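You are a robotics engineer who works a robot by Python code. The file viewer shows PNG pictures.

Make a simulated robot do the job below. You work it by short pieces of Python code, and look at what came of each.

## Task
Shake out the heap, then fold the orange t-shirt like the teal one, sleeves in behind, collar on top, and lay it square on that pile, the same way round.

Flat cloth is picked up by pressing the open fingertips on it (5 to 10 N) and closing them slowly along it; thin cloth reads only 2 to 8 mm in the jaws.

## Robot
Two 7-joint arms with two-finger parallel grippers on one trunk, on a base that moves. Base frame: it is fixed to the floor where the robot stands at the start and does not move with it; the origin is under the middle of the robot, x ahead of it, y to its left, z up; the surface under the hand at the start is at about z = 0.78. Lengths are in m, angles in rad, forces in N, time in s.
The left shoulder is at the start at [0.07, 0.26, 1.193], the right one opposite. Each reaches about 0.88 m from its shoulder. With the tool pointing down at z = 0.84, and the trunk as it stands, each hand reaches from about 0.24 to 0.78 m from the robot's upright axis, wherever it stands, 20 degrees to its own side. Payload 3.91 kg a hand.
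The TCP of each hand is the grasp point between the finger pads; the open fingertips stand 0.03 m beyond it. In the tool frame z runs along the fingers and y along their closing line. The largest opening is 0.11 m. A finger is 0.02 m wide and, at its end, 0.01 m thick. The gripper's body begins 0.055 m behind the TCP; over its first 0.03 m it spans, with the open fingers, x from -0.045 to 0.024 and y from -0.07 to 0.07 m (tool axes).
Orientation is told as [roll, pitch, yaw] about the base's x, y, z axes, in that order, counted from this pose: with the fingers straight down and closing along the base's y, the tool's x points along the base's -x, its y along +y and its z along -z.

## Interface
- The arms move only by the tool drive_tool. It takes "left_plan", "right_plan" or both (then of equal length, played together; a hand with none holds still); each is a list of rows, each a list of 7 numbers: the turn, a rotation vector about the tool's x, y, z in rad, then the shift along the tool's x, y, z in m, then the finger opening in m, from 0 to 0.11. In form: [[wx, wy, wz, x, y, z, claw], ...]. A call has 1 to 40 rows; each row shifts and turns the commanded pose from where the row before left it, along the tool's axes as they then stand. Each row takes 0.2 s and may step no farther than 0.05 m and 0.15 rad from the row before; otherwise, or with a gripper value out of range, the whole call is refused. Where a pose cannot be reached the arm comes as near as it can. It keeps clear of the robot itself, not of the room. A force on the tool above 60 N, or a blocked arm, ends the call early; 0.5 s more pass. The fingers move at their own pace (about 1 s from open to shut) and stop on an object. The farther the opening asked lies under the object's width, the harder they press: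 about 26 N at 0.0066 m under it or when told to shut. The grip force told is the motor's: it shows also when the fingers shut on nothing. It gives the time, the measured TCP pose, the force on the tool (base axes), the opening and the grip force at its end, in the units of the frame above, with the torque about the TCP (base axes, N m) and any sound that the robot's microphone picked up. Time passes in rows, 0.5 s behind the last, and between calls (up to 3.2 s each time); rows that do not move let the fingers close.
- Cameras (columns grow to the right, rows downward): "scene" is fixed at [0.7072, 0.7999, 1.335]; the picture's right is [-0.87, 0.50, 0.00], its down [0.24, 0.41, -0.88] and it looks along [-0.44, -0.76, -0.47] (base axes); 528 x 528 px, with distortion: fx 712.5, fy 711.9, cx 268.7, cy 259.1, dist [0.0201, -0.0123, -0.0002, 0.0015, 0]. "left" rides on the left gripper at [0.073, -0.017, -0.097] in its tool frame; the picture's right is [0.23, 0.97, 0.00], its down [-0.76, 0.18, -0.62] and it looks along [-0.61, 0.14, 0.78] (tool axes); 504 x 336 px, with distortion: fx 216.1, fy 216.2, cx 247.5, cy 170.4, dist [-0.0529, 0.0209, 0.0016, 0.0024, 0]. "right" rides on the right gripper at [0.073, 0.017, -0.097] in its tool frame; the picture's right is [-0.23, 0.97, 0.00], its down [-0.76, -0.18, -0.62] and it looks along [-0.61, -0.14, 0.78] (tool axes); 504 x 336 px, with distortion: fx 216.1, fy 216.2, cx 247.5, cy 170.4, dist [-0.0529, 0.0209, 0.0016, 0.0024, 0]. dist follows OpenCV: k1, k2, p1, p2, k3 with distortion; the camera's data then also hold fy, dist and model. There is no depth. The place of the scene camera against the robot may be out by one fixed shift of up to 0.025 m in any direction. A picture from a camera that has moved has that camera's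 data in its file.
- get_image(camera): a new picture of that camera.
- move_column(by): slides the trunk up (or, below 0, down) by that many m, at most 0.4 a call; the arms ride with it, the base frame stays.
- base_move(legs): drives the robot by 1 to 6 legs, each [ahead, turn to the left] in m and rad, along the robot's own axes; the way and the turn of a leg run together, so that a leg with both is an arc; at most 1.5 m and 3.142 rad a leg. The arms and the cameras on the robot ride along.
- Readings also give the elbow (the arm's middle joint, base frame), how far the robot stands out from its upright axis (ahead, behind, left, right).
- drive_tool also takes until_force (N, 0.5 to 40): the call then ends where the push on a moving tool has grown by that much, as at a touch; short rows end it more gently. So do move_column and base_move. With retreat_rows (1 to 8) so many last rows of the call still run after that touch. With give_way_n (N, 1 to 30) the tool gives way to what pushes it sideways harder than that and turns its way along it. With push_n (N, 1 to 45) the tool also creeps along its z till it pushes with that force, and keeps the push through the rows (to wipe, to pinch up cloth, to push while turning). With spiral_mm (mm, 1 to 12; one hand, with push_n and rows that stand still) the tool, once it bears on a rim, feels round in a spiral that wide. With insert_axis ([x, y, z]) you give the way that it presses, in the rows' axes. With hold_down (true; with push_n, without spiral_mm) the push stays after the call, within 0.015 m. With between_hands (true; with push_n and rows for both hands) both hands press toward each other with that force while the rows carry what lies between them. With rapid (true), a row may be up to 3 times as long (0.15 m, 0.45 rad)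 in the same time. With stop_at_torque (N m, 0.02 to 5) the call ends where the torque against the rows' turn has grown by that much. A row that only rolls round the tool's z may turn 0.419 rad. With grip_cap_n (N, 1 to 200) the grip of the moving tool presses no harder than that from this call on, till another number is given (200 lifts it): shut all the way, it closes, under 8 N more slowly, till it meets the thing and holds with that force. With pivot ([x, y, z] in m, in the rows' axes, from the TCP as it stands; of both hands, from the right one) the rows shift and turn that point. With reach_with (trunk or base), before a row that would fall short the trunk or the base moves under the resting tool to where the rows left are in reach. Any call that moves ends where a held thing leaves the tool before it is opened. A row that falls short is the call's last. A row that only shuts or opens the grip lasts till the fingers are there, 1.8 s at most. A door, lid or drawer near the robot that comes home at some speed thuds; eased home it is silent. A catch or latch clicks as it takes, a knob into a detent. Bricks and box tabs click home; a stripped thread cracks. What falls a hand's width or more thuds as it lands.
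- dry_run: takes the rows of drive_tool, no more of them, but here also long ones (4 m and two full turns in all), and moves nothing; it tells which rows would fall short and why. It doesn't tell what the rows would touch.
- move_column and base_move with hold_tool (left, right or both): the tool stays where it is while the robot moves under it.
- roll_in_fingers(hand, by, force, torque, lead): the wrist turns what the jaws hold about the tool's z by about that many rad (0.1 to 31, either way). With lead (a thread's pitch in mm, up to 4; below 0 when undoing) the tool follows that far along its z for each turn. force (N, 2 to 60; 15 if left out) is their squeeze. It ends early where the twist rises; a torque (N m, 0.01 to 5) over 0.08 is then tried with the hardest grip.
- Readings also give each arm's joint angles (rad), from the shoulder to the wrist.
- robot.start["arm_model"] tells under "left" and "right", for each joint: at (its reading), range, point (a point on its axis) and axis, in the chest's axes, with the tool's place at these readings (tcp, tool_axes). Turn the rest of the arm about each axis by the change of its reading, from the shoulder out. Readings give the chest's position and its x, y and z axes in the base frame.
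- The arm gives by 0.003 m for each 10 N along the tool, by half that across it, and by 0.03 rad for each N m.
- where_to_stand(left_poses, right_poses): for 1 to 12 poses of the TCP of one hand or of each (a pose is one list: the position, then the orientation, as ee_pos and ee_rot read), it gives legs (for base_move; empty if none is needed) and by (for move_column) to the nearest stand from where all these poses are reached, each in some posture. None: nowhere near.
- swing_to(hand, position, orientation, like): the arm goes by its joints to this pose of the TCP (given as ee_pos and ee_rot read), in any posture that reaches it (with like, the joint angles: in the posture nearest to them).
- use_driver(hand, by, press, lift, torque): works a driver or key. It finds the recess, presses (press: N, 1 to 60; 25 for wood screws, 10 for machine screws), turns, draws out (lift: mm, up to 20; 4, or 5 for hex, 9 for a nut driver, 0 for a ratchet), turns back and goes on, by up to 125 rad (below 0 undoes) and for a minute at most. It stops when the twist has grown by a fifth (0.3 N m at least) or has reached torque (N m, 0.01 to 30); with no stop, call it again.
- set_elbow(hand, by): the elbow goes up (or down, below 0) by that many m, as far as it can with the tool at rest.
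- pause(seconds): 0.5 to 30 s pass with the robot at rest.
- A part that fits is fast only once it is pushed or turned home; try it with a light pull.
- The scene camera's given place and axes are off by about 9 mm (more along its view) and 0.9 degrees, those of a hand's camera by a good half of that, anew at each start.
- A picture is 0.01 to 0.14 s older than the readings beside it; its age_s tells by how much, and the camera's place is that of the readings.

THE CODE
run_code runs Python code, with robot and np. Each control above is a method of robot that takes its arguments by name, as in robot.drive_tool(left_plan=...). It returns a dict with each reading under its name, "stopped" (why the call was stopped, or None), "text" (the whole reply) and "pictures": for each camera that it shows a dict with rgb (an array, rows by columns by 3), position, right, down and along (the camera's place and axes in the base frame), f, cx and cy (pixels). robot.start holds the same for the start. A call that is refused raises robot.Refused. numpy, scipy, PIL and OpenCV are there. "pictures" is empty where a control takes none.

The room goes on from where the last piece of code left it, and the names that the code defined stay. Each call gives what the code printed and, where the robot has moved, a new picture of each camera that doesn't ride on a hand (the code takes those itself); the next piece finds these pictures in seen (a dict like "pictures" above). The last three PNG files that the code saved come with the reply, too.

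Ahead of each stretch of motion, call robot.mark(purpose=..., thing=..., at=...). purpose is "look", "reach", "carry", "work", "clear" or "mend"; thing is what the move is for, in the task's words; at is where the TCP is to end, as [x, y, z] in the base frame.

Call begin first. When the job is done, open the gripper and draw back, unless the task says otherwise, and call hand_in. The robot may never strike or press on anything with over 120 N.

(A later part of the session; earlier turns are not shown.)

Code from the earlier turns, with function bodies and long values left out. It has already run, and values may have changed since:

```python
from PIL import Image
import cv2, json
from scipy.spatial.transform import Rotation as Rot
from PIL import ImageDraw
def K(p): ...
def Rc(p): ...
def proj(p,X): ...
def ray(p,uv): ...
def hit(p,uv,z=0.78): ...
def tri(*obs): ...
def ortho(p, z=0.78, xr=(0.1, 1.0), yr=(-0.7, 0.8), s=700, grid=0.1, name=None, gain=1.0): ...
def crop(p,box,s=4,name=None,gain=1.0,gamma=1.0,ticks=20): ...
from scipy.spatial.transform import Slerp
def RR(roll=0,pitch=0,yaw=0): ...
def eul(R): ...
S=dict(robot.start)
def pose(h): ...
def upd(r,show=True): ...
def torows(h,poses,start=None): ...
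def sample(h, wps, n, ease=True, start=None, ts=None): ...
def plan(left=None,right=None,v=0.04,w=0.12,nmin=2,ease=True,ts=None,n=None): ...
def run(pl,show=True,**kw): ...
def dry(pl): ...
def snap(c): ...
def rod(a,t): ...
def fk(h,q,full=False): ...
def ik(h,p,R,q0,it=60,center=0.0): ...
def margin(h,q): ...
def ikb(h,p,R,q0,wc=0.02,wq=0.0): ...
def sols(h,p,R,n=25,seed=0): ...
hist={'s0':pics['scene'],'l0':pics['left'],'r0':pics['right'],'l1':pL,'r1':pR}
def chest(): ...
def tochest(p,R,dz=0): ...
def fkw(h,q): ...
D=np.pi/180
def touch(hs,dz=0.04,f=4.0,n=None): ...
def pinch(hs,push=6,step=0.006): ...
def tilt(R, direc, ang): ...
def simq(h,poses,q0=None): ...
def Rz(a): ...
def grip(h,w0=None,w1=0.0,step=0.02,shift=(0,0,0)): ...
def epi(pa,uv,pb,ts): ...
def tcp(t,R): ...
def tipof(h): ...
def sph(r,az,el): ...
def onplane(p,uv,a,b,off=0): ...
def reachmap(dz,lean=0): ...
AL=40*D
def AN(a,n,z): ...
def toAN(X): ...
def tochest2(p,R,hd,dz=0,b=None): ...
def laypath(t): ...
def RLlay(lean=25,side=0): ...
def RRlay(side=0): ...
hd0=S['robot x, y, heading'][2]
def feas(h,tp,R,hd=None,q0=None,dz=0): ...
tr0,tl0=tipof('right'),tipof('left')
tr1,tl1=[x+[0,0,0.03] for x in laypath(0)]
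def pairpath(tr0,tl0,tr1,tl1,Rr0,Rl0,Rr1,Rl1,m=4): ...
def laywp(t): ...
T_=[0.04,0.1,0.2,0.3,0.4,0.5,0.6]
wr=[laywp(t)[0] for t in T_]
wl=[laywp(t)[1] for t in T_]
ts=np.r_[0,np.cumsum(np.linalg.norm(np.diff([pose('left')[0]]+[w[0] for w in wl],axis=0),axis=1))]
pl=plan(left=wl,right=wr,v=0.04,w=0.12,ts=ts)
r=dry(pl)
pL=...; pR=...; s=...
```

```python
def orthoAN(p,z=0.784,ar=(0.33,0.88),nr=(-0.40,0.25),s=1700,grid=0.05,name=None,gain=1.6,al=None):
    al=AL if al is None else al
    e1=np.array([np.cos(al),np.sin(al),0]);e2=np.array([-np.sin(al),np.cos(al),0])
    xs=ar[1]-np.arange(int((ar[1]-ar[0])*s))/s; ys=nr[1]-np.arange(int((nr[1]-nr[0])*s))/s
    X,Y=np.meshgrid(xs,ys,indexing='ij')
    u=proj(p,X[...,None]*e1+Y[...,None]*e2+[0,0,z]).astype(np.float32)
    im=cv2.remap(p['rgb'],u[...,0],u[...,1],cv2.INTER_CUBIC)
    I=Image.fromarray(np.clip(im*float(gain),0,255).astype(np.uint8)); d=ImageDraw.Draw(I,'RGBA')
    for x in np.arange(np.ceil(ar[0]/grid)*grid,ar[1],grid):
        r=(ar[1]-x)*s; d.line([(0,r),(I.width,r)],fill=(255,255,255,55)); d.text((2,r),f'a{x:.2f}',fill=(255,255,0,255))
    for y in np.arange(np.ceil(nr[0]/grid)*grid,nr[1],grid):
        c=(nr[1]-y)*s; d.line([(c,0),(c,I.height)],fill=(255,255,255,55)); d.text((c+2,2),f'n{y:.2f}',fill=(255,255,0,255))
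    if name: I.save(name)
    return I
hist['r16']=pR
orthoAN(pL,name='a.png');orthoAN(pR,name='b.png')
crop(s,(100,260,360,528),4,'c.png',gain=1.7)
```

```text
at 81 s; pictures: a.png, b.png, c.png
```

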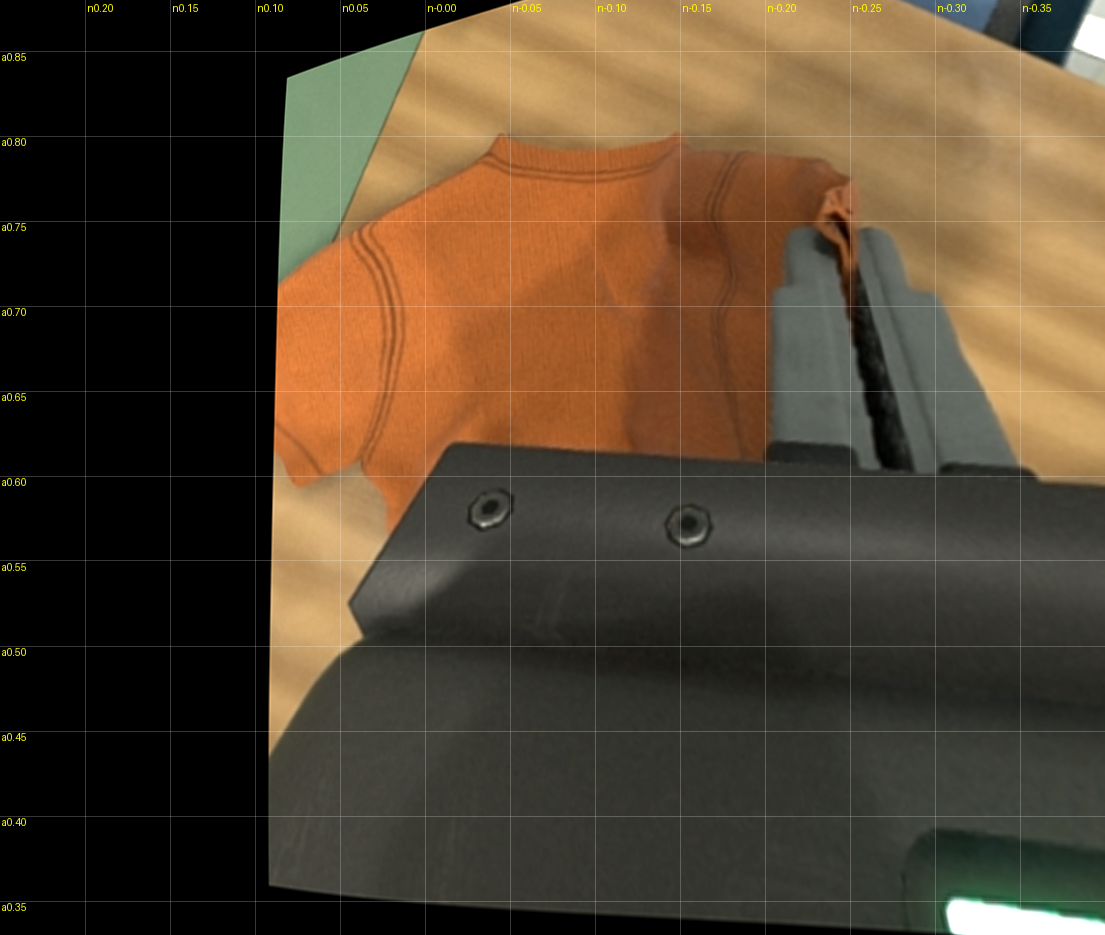

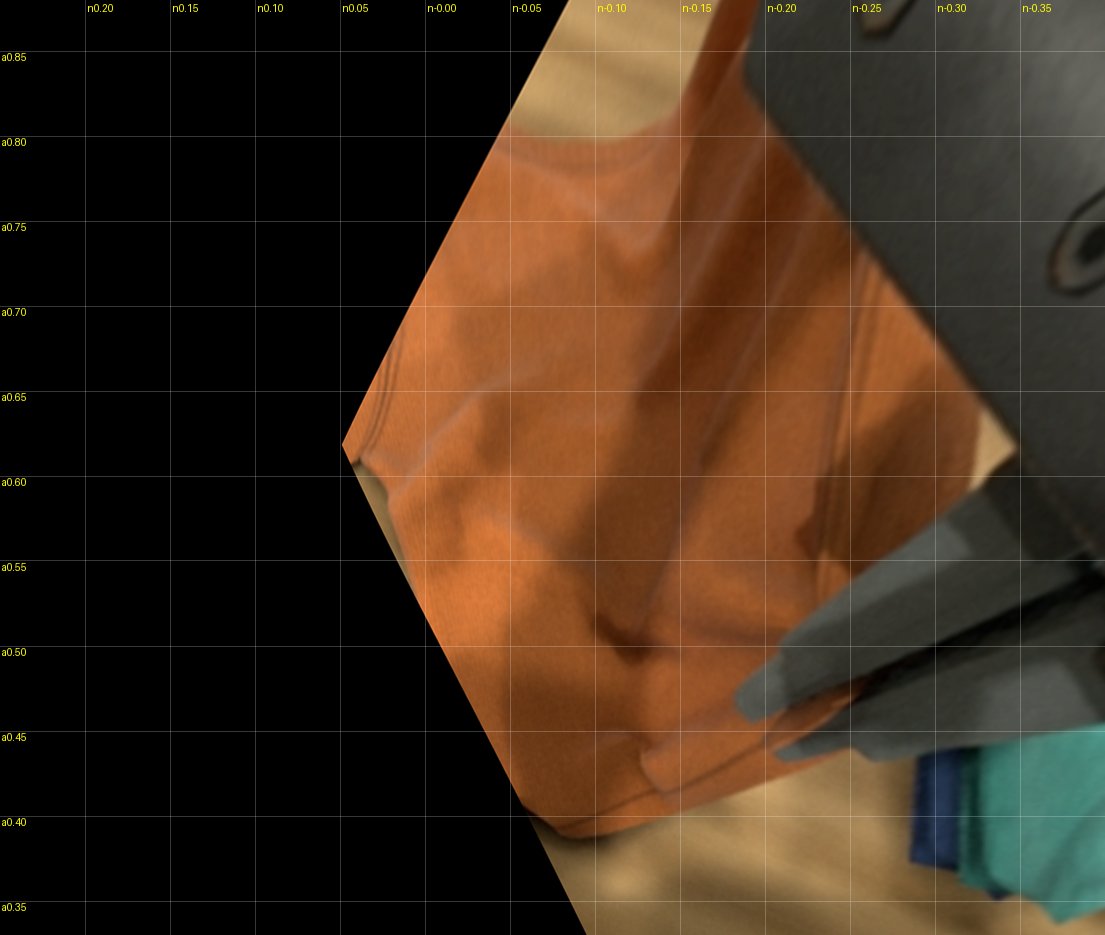

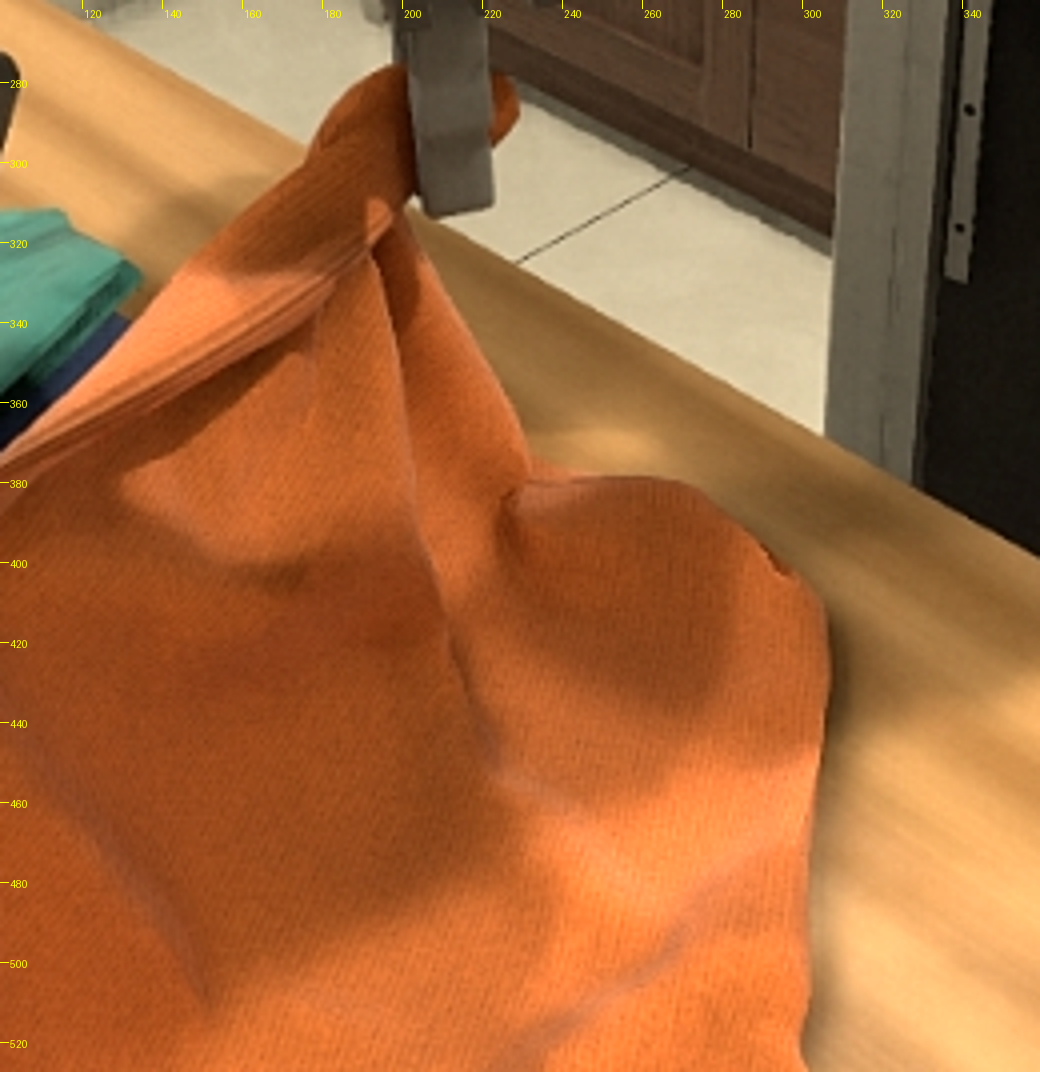

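```python
def RRlay2(side,yaw): return tilt(RR(0,0,yaw*D),AL+np.pi/2,side*D)
R1,R2=RRlay2(10,320),RRlay2(15,285)
wr=[(tcp(AN(0.432,-0.06,1.01),R1),R1,0),(tcp(AN(0.43,0.02,1.095),R2),R2,0)]
L1,L2=RLlay(26,-4),RLlay(25,0)
wl=[(tcp(AN(0.735,-0.115,1.06),L1),L1,0),(tcp(AN(0.735,-0.035,1.135),L2),L2,0)]
pl=plan(left=wl,right=wr,v=0.035,w=0.13,ts=[0,1,2])
r=dry(pl)
if 'short' not in r['text']:
    robot.mark(purpose="mend",thing="tucked hem corner of the orange t-shirt",at=[float(x) for x in wr[-1][0]])
    run(pl)
    s=snap('scene');hist['s17']=s
    pL=snap('left');hist['l17']=pL;crop(pL,(0,0,504,260),2.2,'b.png',gain=1.6)
    pR=snap('right');hist['r17']=pR;crop(pR,(0,0,504,260),2.2,'c.png',gain=1.6)
```

```text
13 rows: every row is in reach
t 84.5 stopped: None
  left [0.5793 0.4382 1.1553] [-2.000e-03  4.330e-01 -2.436e+00] F [-0.4, -0.8, 0.7] w 0.0034 g 3.6 q [ 2.32  0.13 -2.13  1.57 -1.12  0.31  0.  ]
  right [0.3207 0.2871 1.1168] [-0.112  0.237 -1.321] F [0.4, -0.2, -0.2] w 0.0032 g 25.3 q [ 2.27 -0.1  -1.64  1.98 -0.87  0.44 -0.56]
at 85 s; pictures: scene, b.png, c.png
```

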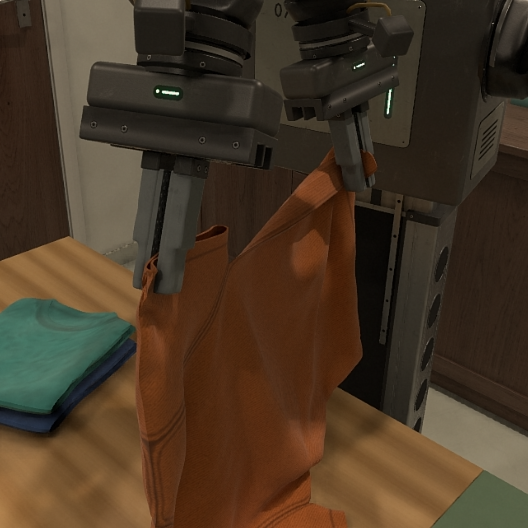

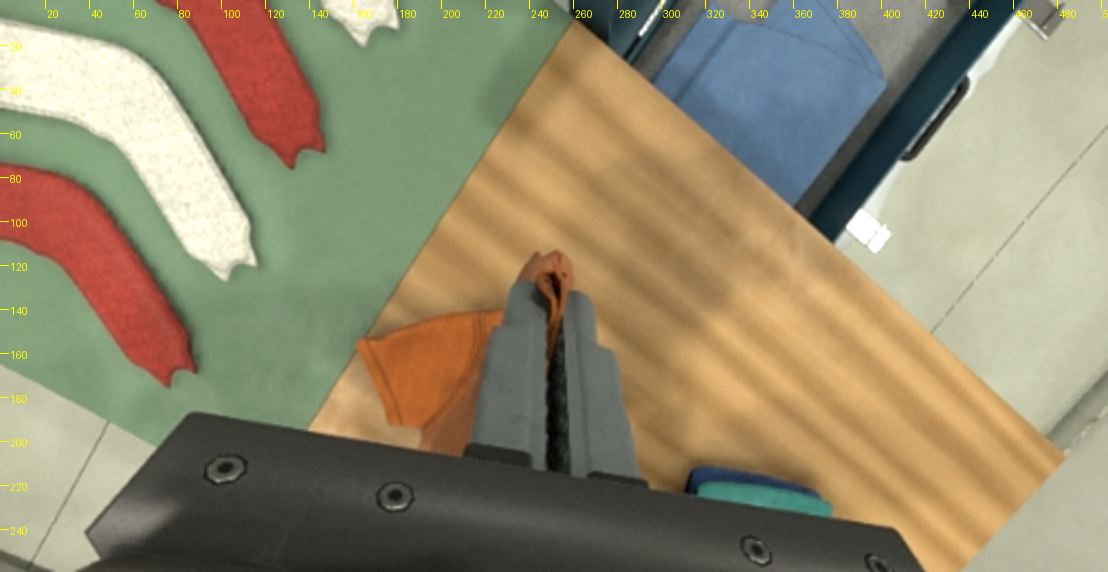

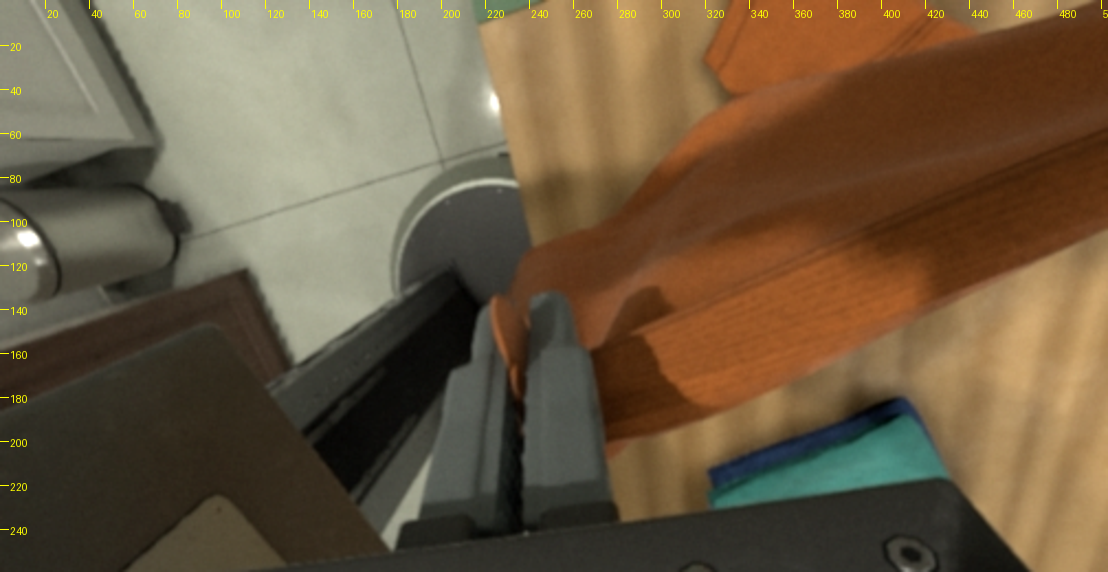

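```python
crop(s,(230,130,400,528),2.8,'a.png',gain=2.2,ticks=10)
crop(pR,(190,30,370,200),6,'b.png',gain=2.2,ticks=10)
print(tri((s,(361,357)),(pR,(238,114))))
print(toAN(tri((s,(361,357)),(pR,(238,114)))[0]),toAN(tri((s,(326,397)),(pR,(283,98)))[0]))
```

```text
(array([0.25863023, 0.2493947 , 0.82357925]), [0.002335956536972779, 0.0023359565369727936])
[0.35843007 0.02480312 0.82357925] [0.44168506 0.00248654 0.82030037]
at 85 s; pictures: a.png, b.png
```

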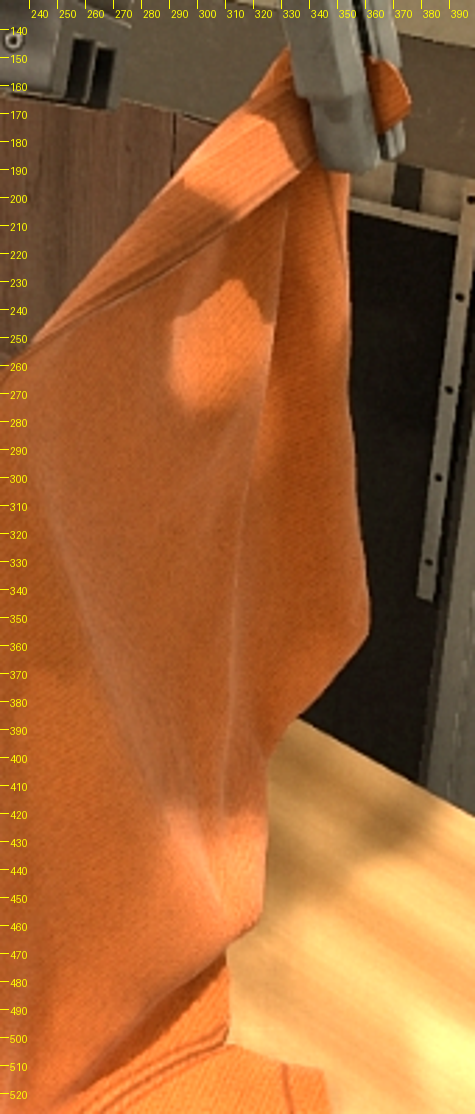

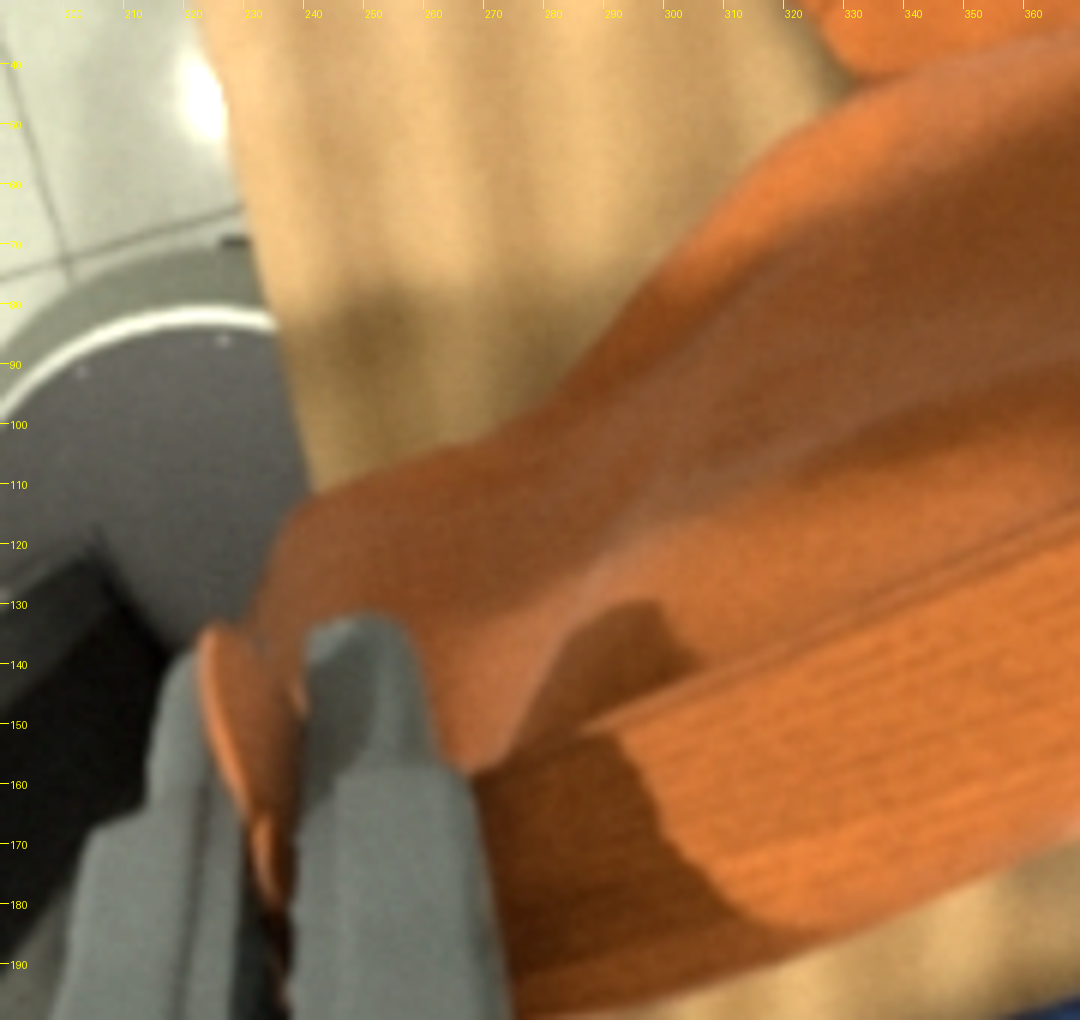

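```python
print('armpit',toAN(hit(s,(310,502),0.785)),'cuff b',toAN(hit(s,(344,512),0.785)),toAN(hit(pR,(333,42),0.785)))
print('cuff top',toAN(hit(pL,(162,155),0.785)),'cuff b',toAN(hit(pL,(176,192),0.785)))
print('bulge',toAN(tri((s,(323,458)),(pR,(322,53)))[0]),tri((s,(323,458)),(pR,(322,53)))[1])
print(toAN(tipof('right')),toAN(tipof('left')))
```

```text
armpit [0.56134163 0.02154276 0.785     ] cuff b [0.56195313 0.05650136 0.785     ] [0.55880746 0.02788762 0.785     ]
cuff top [0.63702223 0.1054324  0.785     ] cuff b [0.55577696 0.06289492 0.785     ]
bulge [0.53144965 0.02532975 0.81764673] [0.00016934629670620316, 0.00016934629670632077]
[0.4302239  0.01948087 1.09554896] [ 0.73466958 -0.03657332  1.1353304 ]
at 85 s; pictures: none, as the robot has not moved
```

```python
R1,R2=RRlay2(15,290),RRlay2(12,300)
wr=[(tcp(AN(0.41,0.035,1.03),R1),R1,0),(tcp(AN(0.50,0.01,1.028),R2),R2,0)]
L1,L2=RLlay(27,0),RLlay(32,0)
wl=[(tcp(AN(0.715,-0.02,1.09),L1),L1,0),(tcp(AN(0.80,-0.05,1.095),L2),L2,0)]
pl=plan(left=wl,right=wr,v=0.022,w=0.13,ts=[0,0.8,2])
r=dry(pl)
if 'short' not in r['text']:
    robot.mark(purpose="mend",thing="tucked hem corner of the orange t-shirt",at=[float(x) for x in wr[-1][0]])
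    run(pl)
    s=snap('scene');hist['s18']=s
    pL=snap('left');hist['l18']=pL;crop(pL,(0,0,504,260),2.2,'b.png',gain=1.6)
    pR=snap('right');hist['r18']=pR;crop(pR,(100,0,504,260),2.8,'c.png',gain=1.9)
```

```text
10 rows: every row is in reach
t 89.8 stopped: None
  left [0.636  0.4677 1.1136] [ 2.000e-03  5.640e-01 -2.449e+00] F [-0.7, -0.4, 0.5] w 0.0034 g 3.8 q [ 2.19  0.07 -2.21  1.43 -1.04  0.13 -0.06]
  right [0.3797 0.3256 1.0492] [-0.042  0.213 -1.056] F [0.2, 0.3, 0.1] w 0.0032 g 26.0 q [ 2.15 -0.16 -1.85  1.81 -0.83  0.41 -1.02]
at 90 s; pictures: scene, b.png, c.png
```

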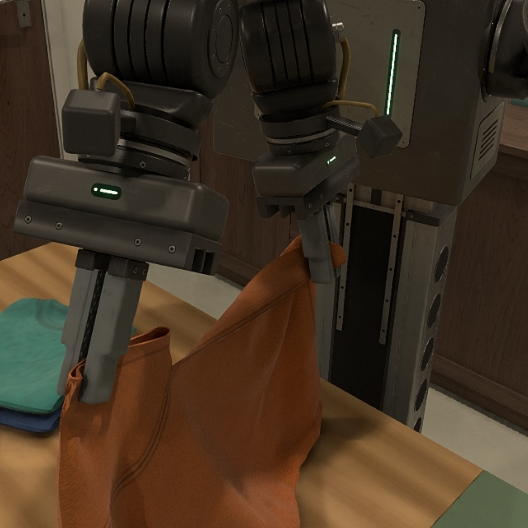

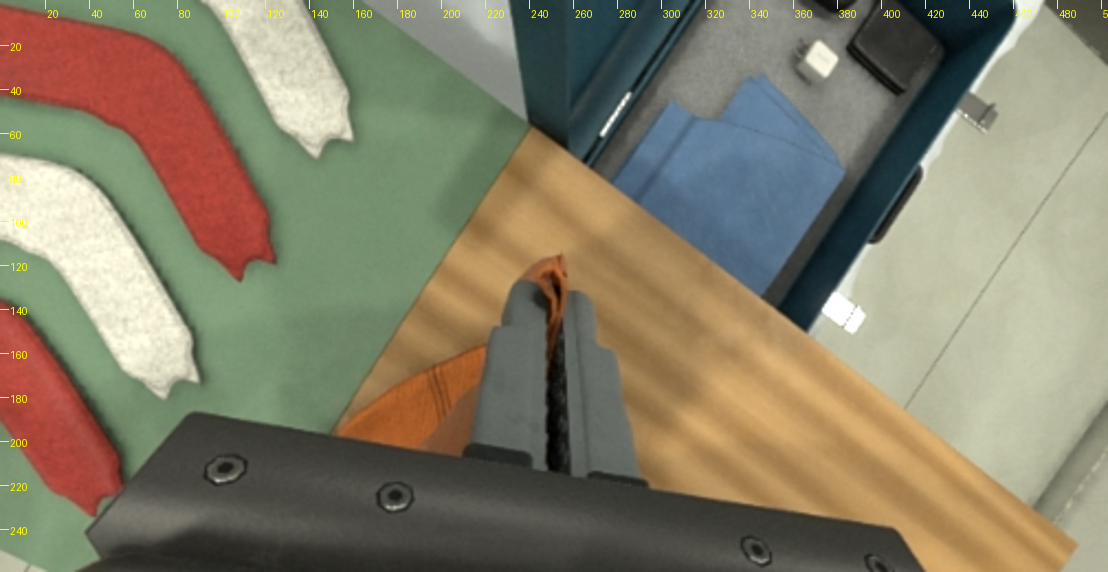

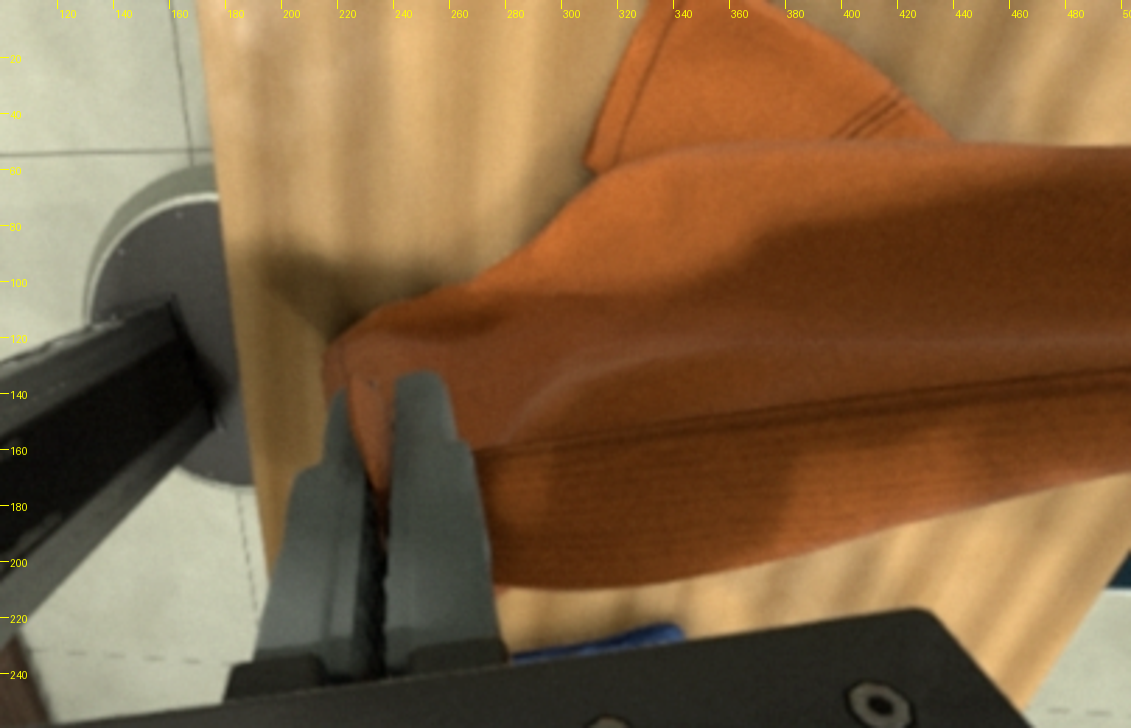

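```python
R1,R2=RRlay2(8,310),RRlay2(4,320)
wr=[(tcp(AN(0.485,-0.07,1.018),R1),R1,0),(tcp(AN(0.465,-0.135,0.955),R2),R2,0)]
L1,L2=RLlay(30,-4),RLlay(28,-8)
wl=[(tcp(AN(0.782,-0.13,1.085),L1),L1,0),(tcp(AN(0.76,-0.195,1.015),L2),L2,0)]
pl=plan(left=wl,right=wr,v=0.035,w=0.13,ts=[0,1,2])
r=dry(pl)
if 'short' not in r['text']:
    robot.mark(purpose="work",thing="orange t-shirt (lay it flat, face down)",at=[float(x) for x in wr[-1][0]])
    run(pl)
    s=snap('scene');hist['s19']=s
    pL=snap('left');hist['l19']=pL;orthoAN(pL,name='b.png')
    pR=snap('right');hist['r19']=pR;crop(pR,(100,0,504,260),2.8,'c.png',gain=1.9)
```

```text
7 rows: every row is in reach
t 92.8 stopped: None
  left [0.6981 0.3345 1.0343] [ 0.154  0.489 -2.372] F [0.0, -0.3, 1.0] w 0.0034 g 3.6 q [ 2.01 -0.18 -2.14  1.22 -0.98  0.12  0.1 ]
  right [0.4449 0.1935 0.9777] [ 0.016  0.066 -0.698] F [0.0, 0.3, -0.1] w 0.0032 g 26.4 q [ 2.13  0.02 -2.06  2.18 -0.82  0.18 -1.38]
at 94 s; pictures: scene, b.png, c.png
```

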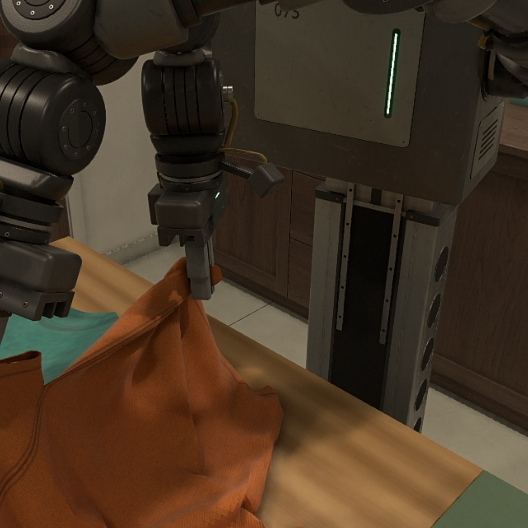

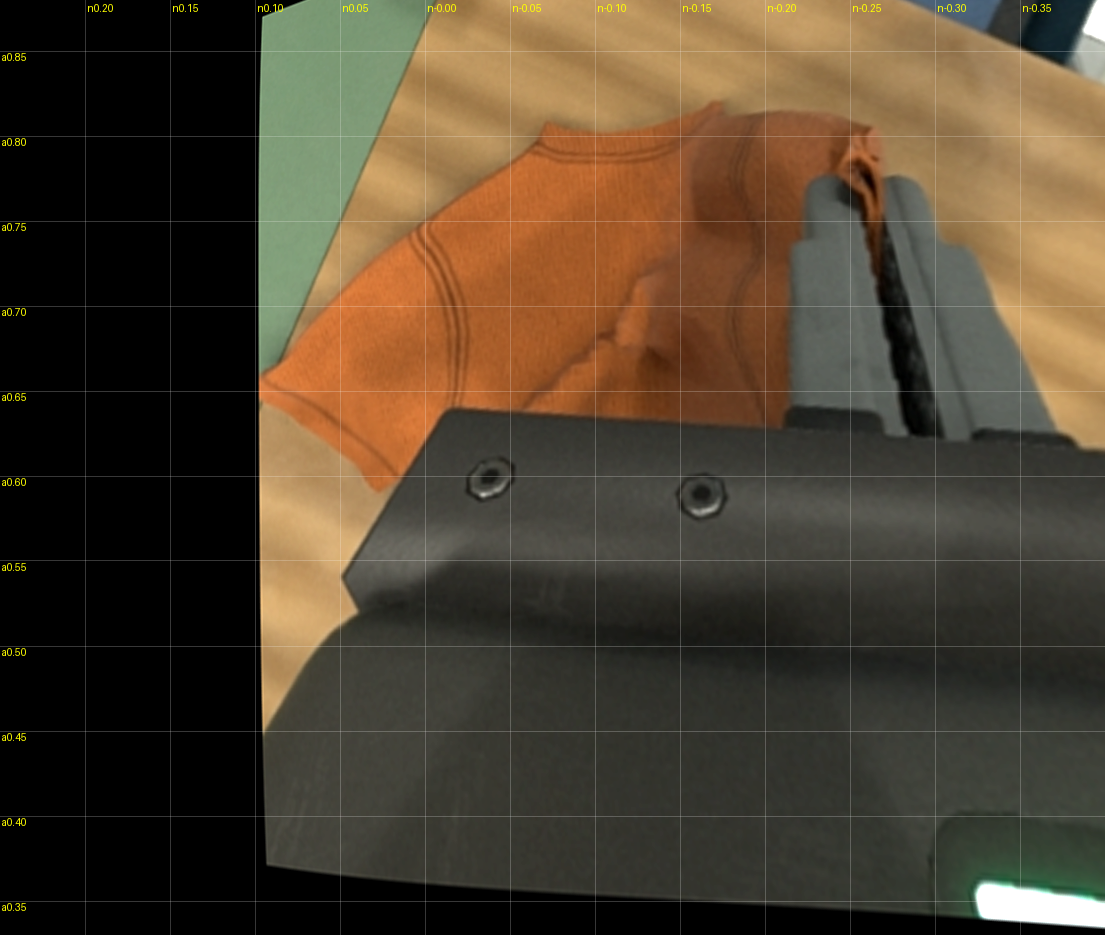

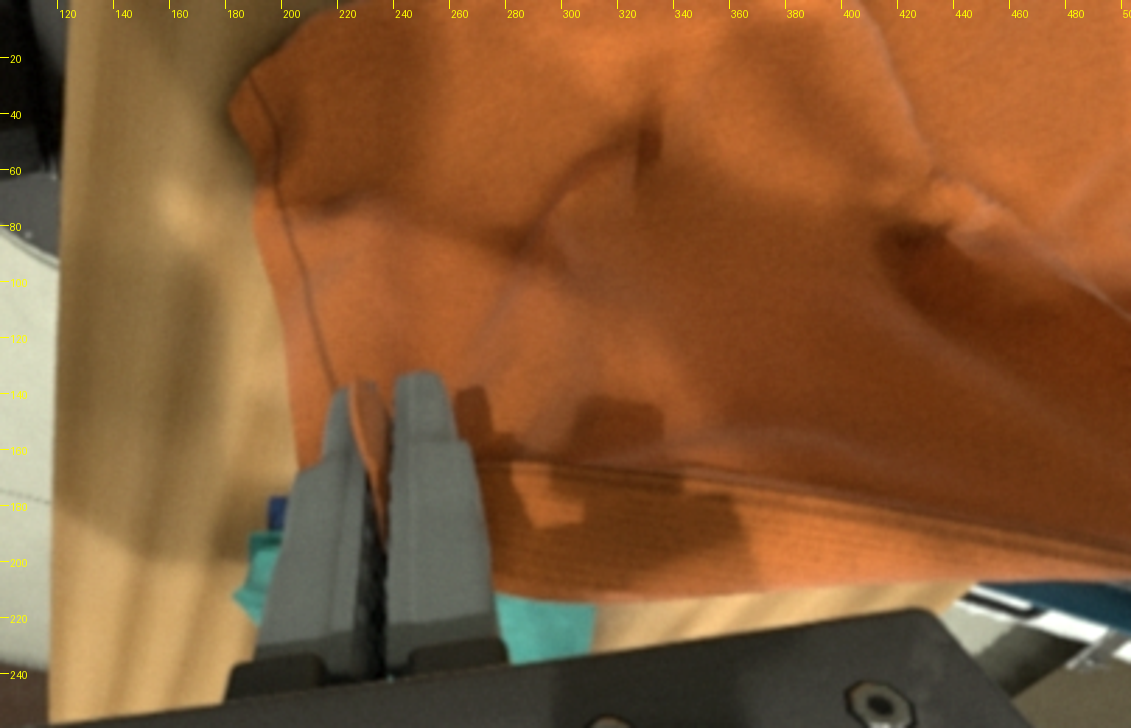

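```python
R1,R2=RRlay2(2,325),RRlay2(0,330)
wr=[(tcp(AN(0.448,-0.195,0.875),R1),R1,0),(tcp(AN(0.44,-0.232,0.803),R2),R2,0)]
L1,L2=RLlay(27,-17),RLlay(25,-25)
wl=[(tcp(AN(0.728,-0.272,0.91),L1),L1,0),(tcp(AN(0.705,-0.328,0.808),L2),L2,0)]
pl=plan(left=wl,right=wr,v=0.035,w=0.13,ts=[0,1,2])
r=dry(pl)
if 'short' not in r['text']:
    robot.mark(purpose="work",thing="orange t-shirt (lay it flat, face down)",at=[float(x) for x in wl[-1][0]])
    run(pl)
    s=snap('scene');hist['s20']=s
    pL=snap('left');crop(pL,(0,0,504,260),2.2,'b.png',gain=1.6)
    pR=snap('right');crop(pR,(0,0,504,260),2.2,'c.png',gain=1.9)
```

```text
10 rows: every row is in reach
t 96.2 stopped: None
  left [0.7378 0.2022 0.8264] [ 0.475  0.391 -2.244] F [0.7, 0.3, 1.3] w 0.0034 g 3.7 q [ 1.46 -0.34 -2.06  0.89 -0.7  -0.22 -0.01]
  right [0.4858 0.1048 0.8255] [ 0.003 -0.004 -0.522] F [0.0, 0.1, 0.2] w 0.0032 g 26.0 q [ 1.72  0.16 -2.24  2.21 -0.95 -0.24 -1.74]
at 96 s; pictures: scene, b.png, c.png
```

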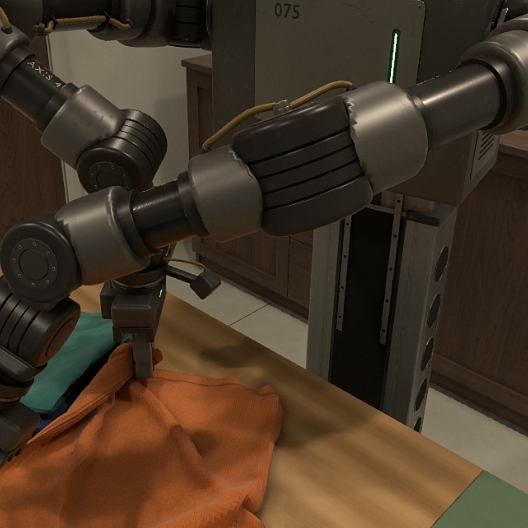

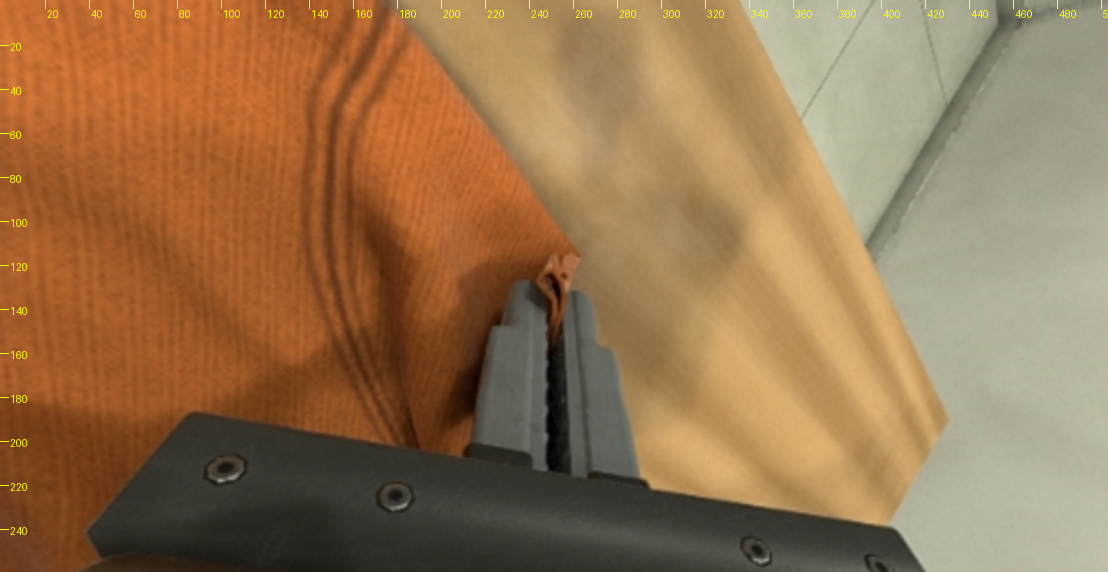

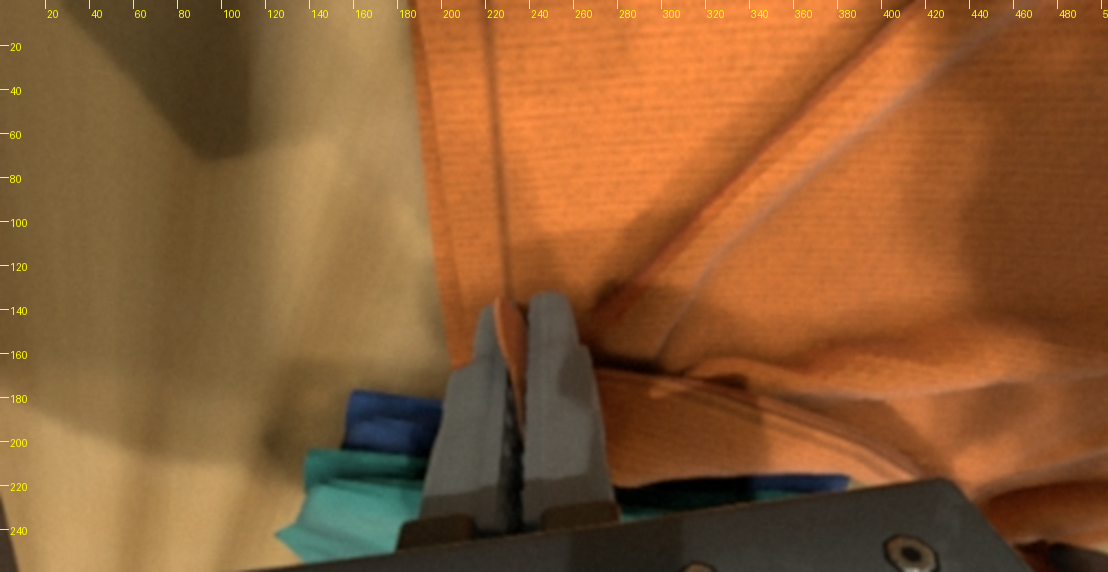

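```python
robot.mark(purpose="clear",thing="orange t-shirt",at=[float(x) for x in AN(0.66,-0.06,1.1)])
run({'left_plan':[[0,0,0,0,0,0,0.03]],'right_plan':[[0,0,0,0,0,0,0.035]]},show=False)
pl_,Rl_=pose('left');pr_,Rr_=pose('right')
Lv=tilt(RR(0,0,AL+np.pi),AL,15*D); Rv=RR(0,0,AL+np.pi+10*D)
wl=[(pl_+[0,0,0.06]-0.01*Rl_[:,2],Rl_,0.04),(AN(0.68,-0.04,1.12),Lv,0.11)]
wr=[(pr_+[0,0,0.07],RR(0,0,325*D),0.04),(AN(0.50,-0.26,1.06),Rv,0.11)]
pl=plan(left=wl,right=wr,v=0.048,w=0.148,ts=[0,1,5])
r=dry(pl)
if 'short' not in r['text']:
    run(pl)
    s=snap('scene');hist['s21']=s
    pL=snap('left');hist['l21']=pL;orthoAN(pL,name='b.png')
    pR=snap('right');hist['r21']=pR;orthoAN(pR,name='c.png',gain=1.9)
```

```text
18 rows: every row is in reach
t 106.2 stopped: None
  left [0.5479 0.4072 1.12  ] [-2.000e-03  2.600e-01 -2.445e+00] F [0.0, 0.5, 0.3] w 0.11 g 0.0 q [ 2.23  0.16 -2.01  1.64 -1.23  0.37  0.03]
  right [0.5501 0.1223 1.0599] [ 2.000e-03 -3.000e-03 -2.267e+00] F [0.0, -0.2, 0.1] w 0.11 g 0.1 q [ 2.26  0.34 -2.03  2.15 -1.05  0.43 -0.14]
at 106 s; pictures: scene, b.png, c.png
```

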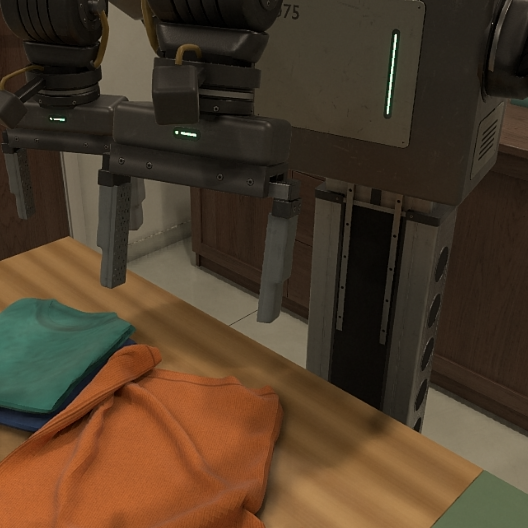

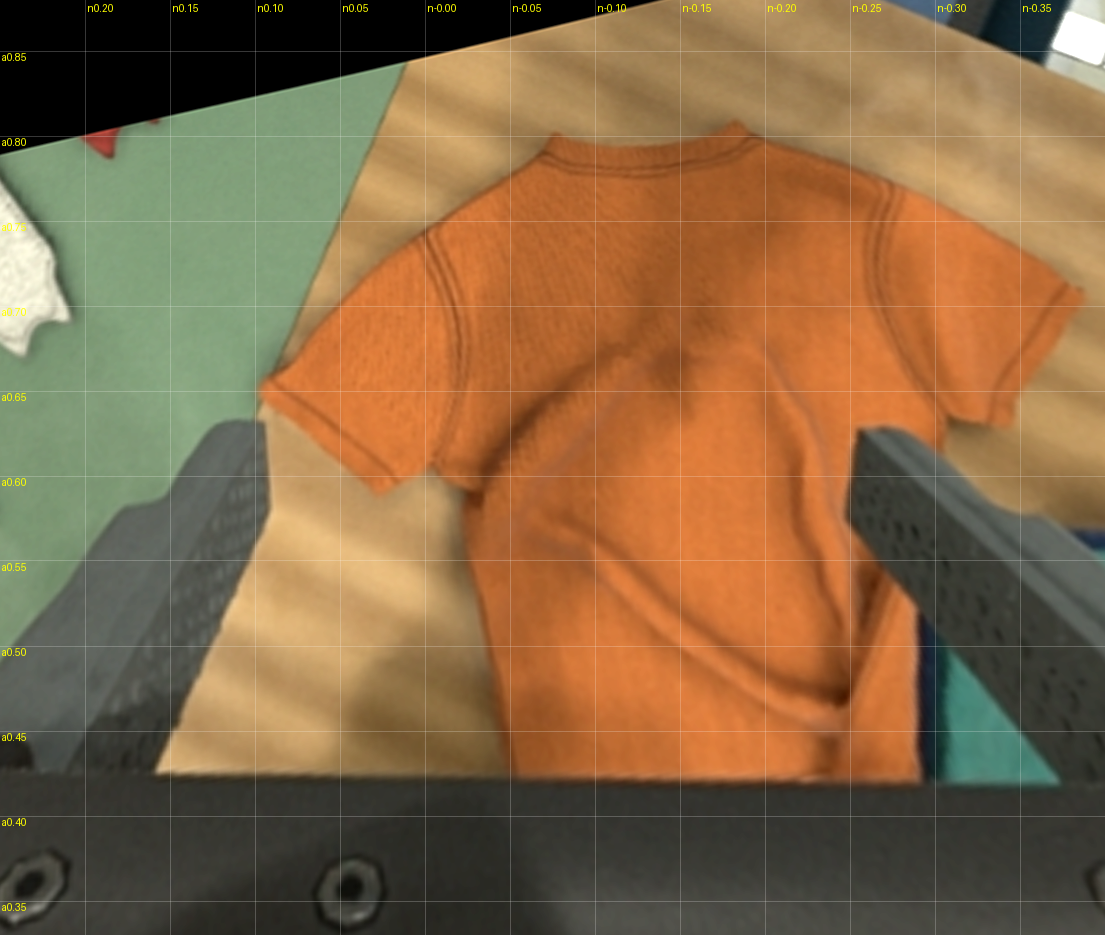

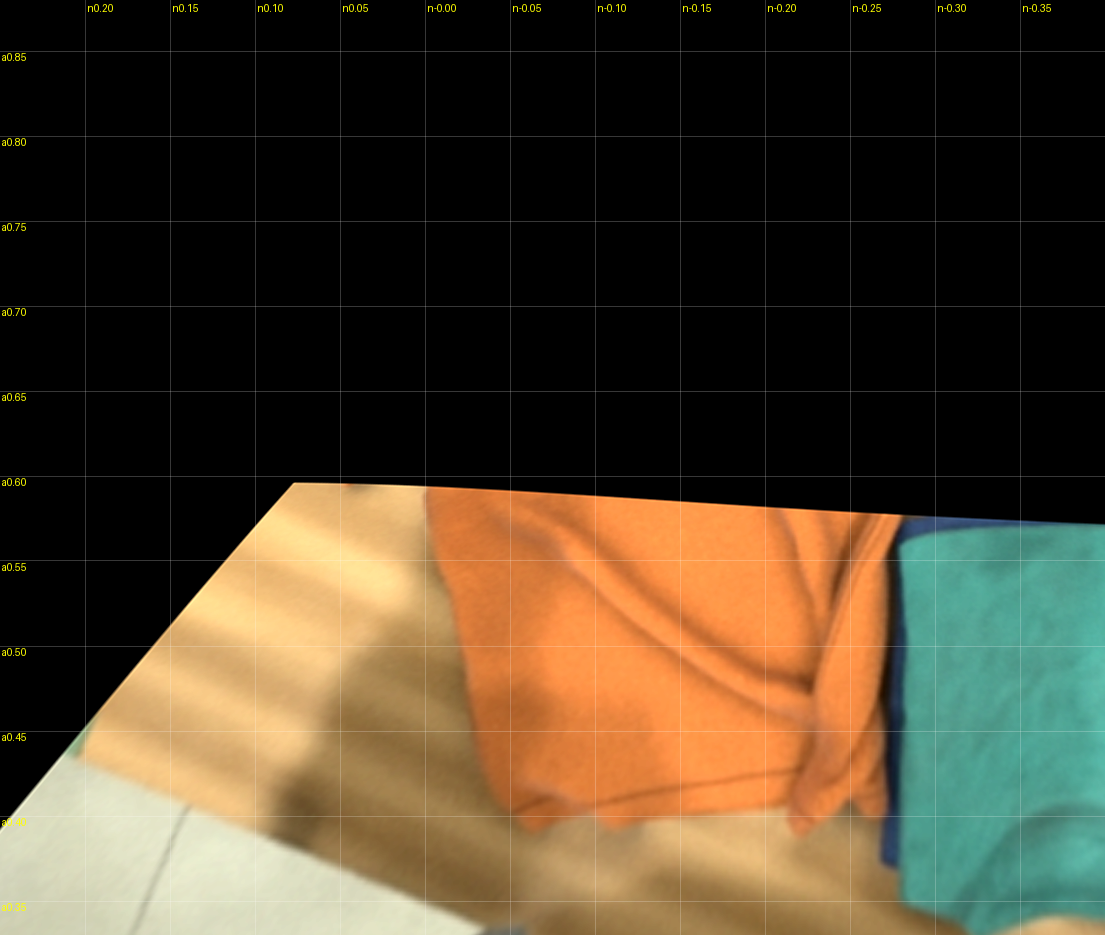

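```python
crop(s,(60,320,320,528),4.6,'a.png',gain=1.7,ticks=10)
crop(pR,(30,0,330,190),4,'b.png',gain=1.9,ticks=10)
orthoAN(s,name='c.png',ar=(0.33,0.7),nr=(-0.35,0.08),s=2600,gain=1.7)
```

```text
at 106 s; pictures: a.png, b.png, c.png
```

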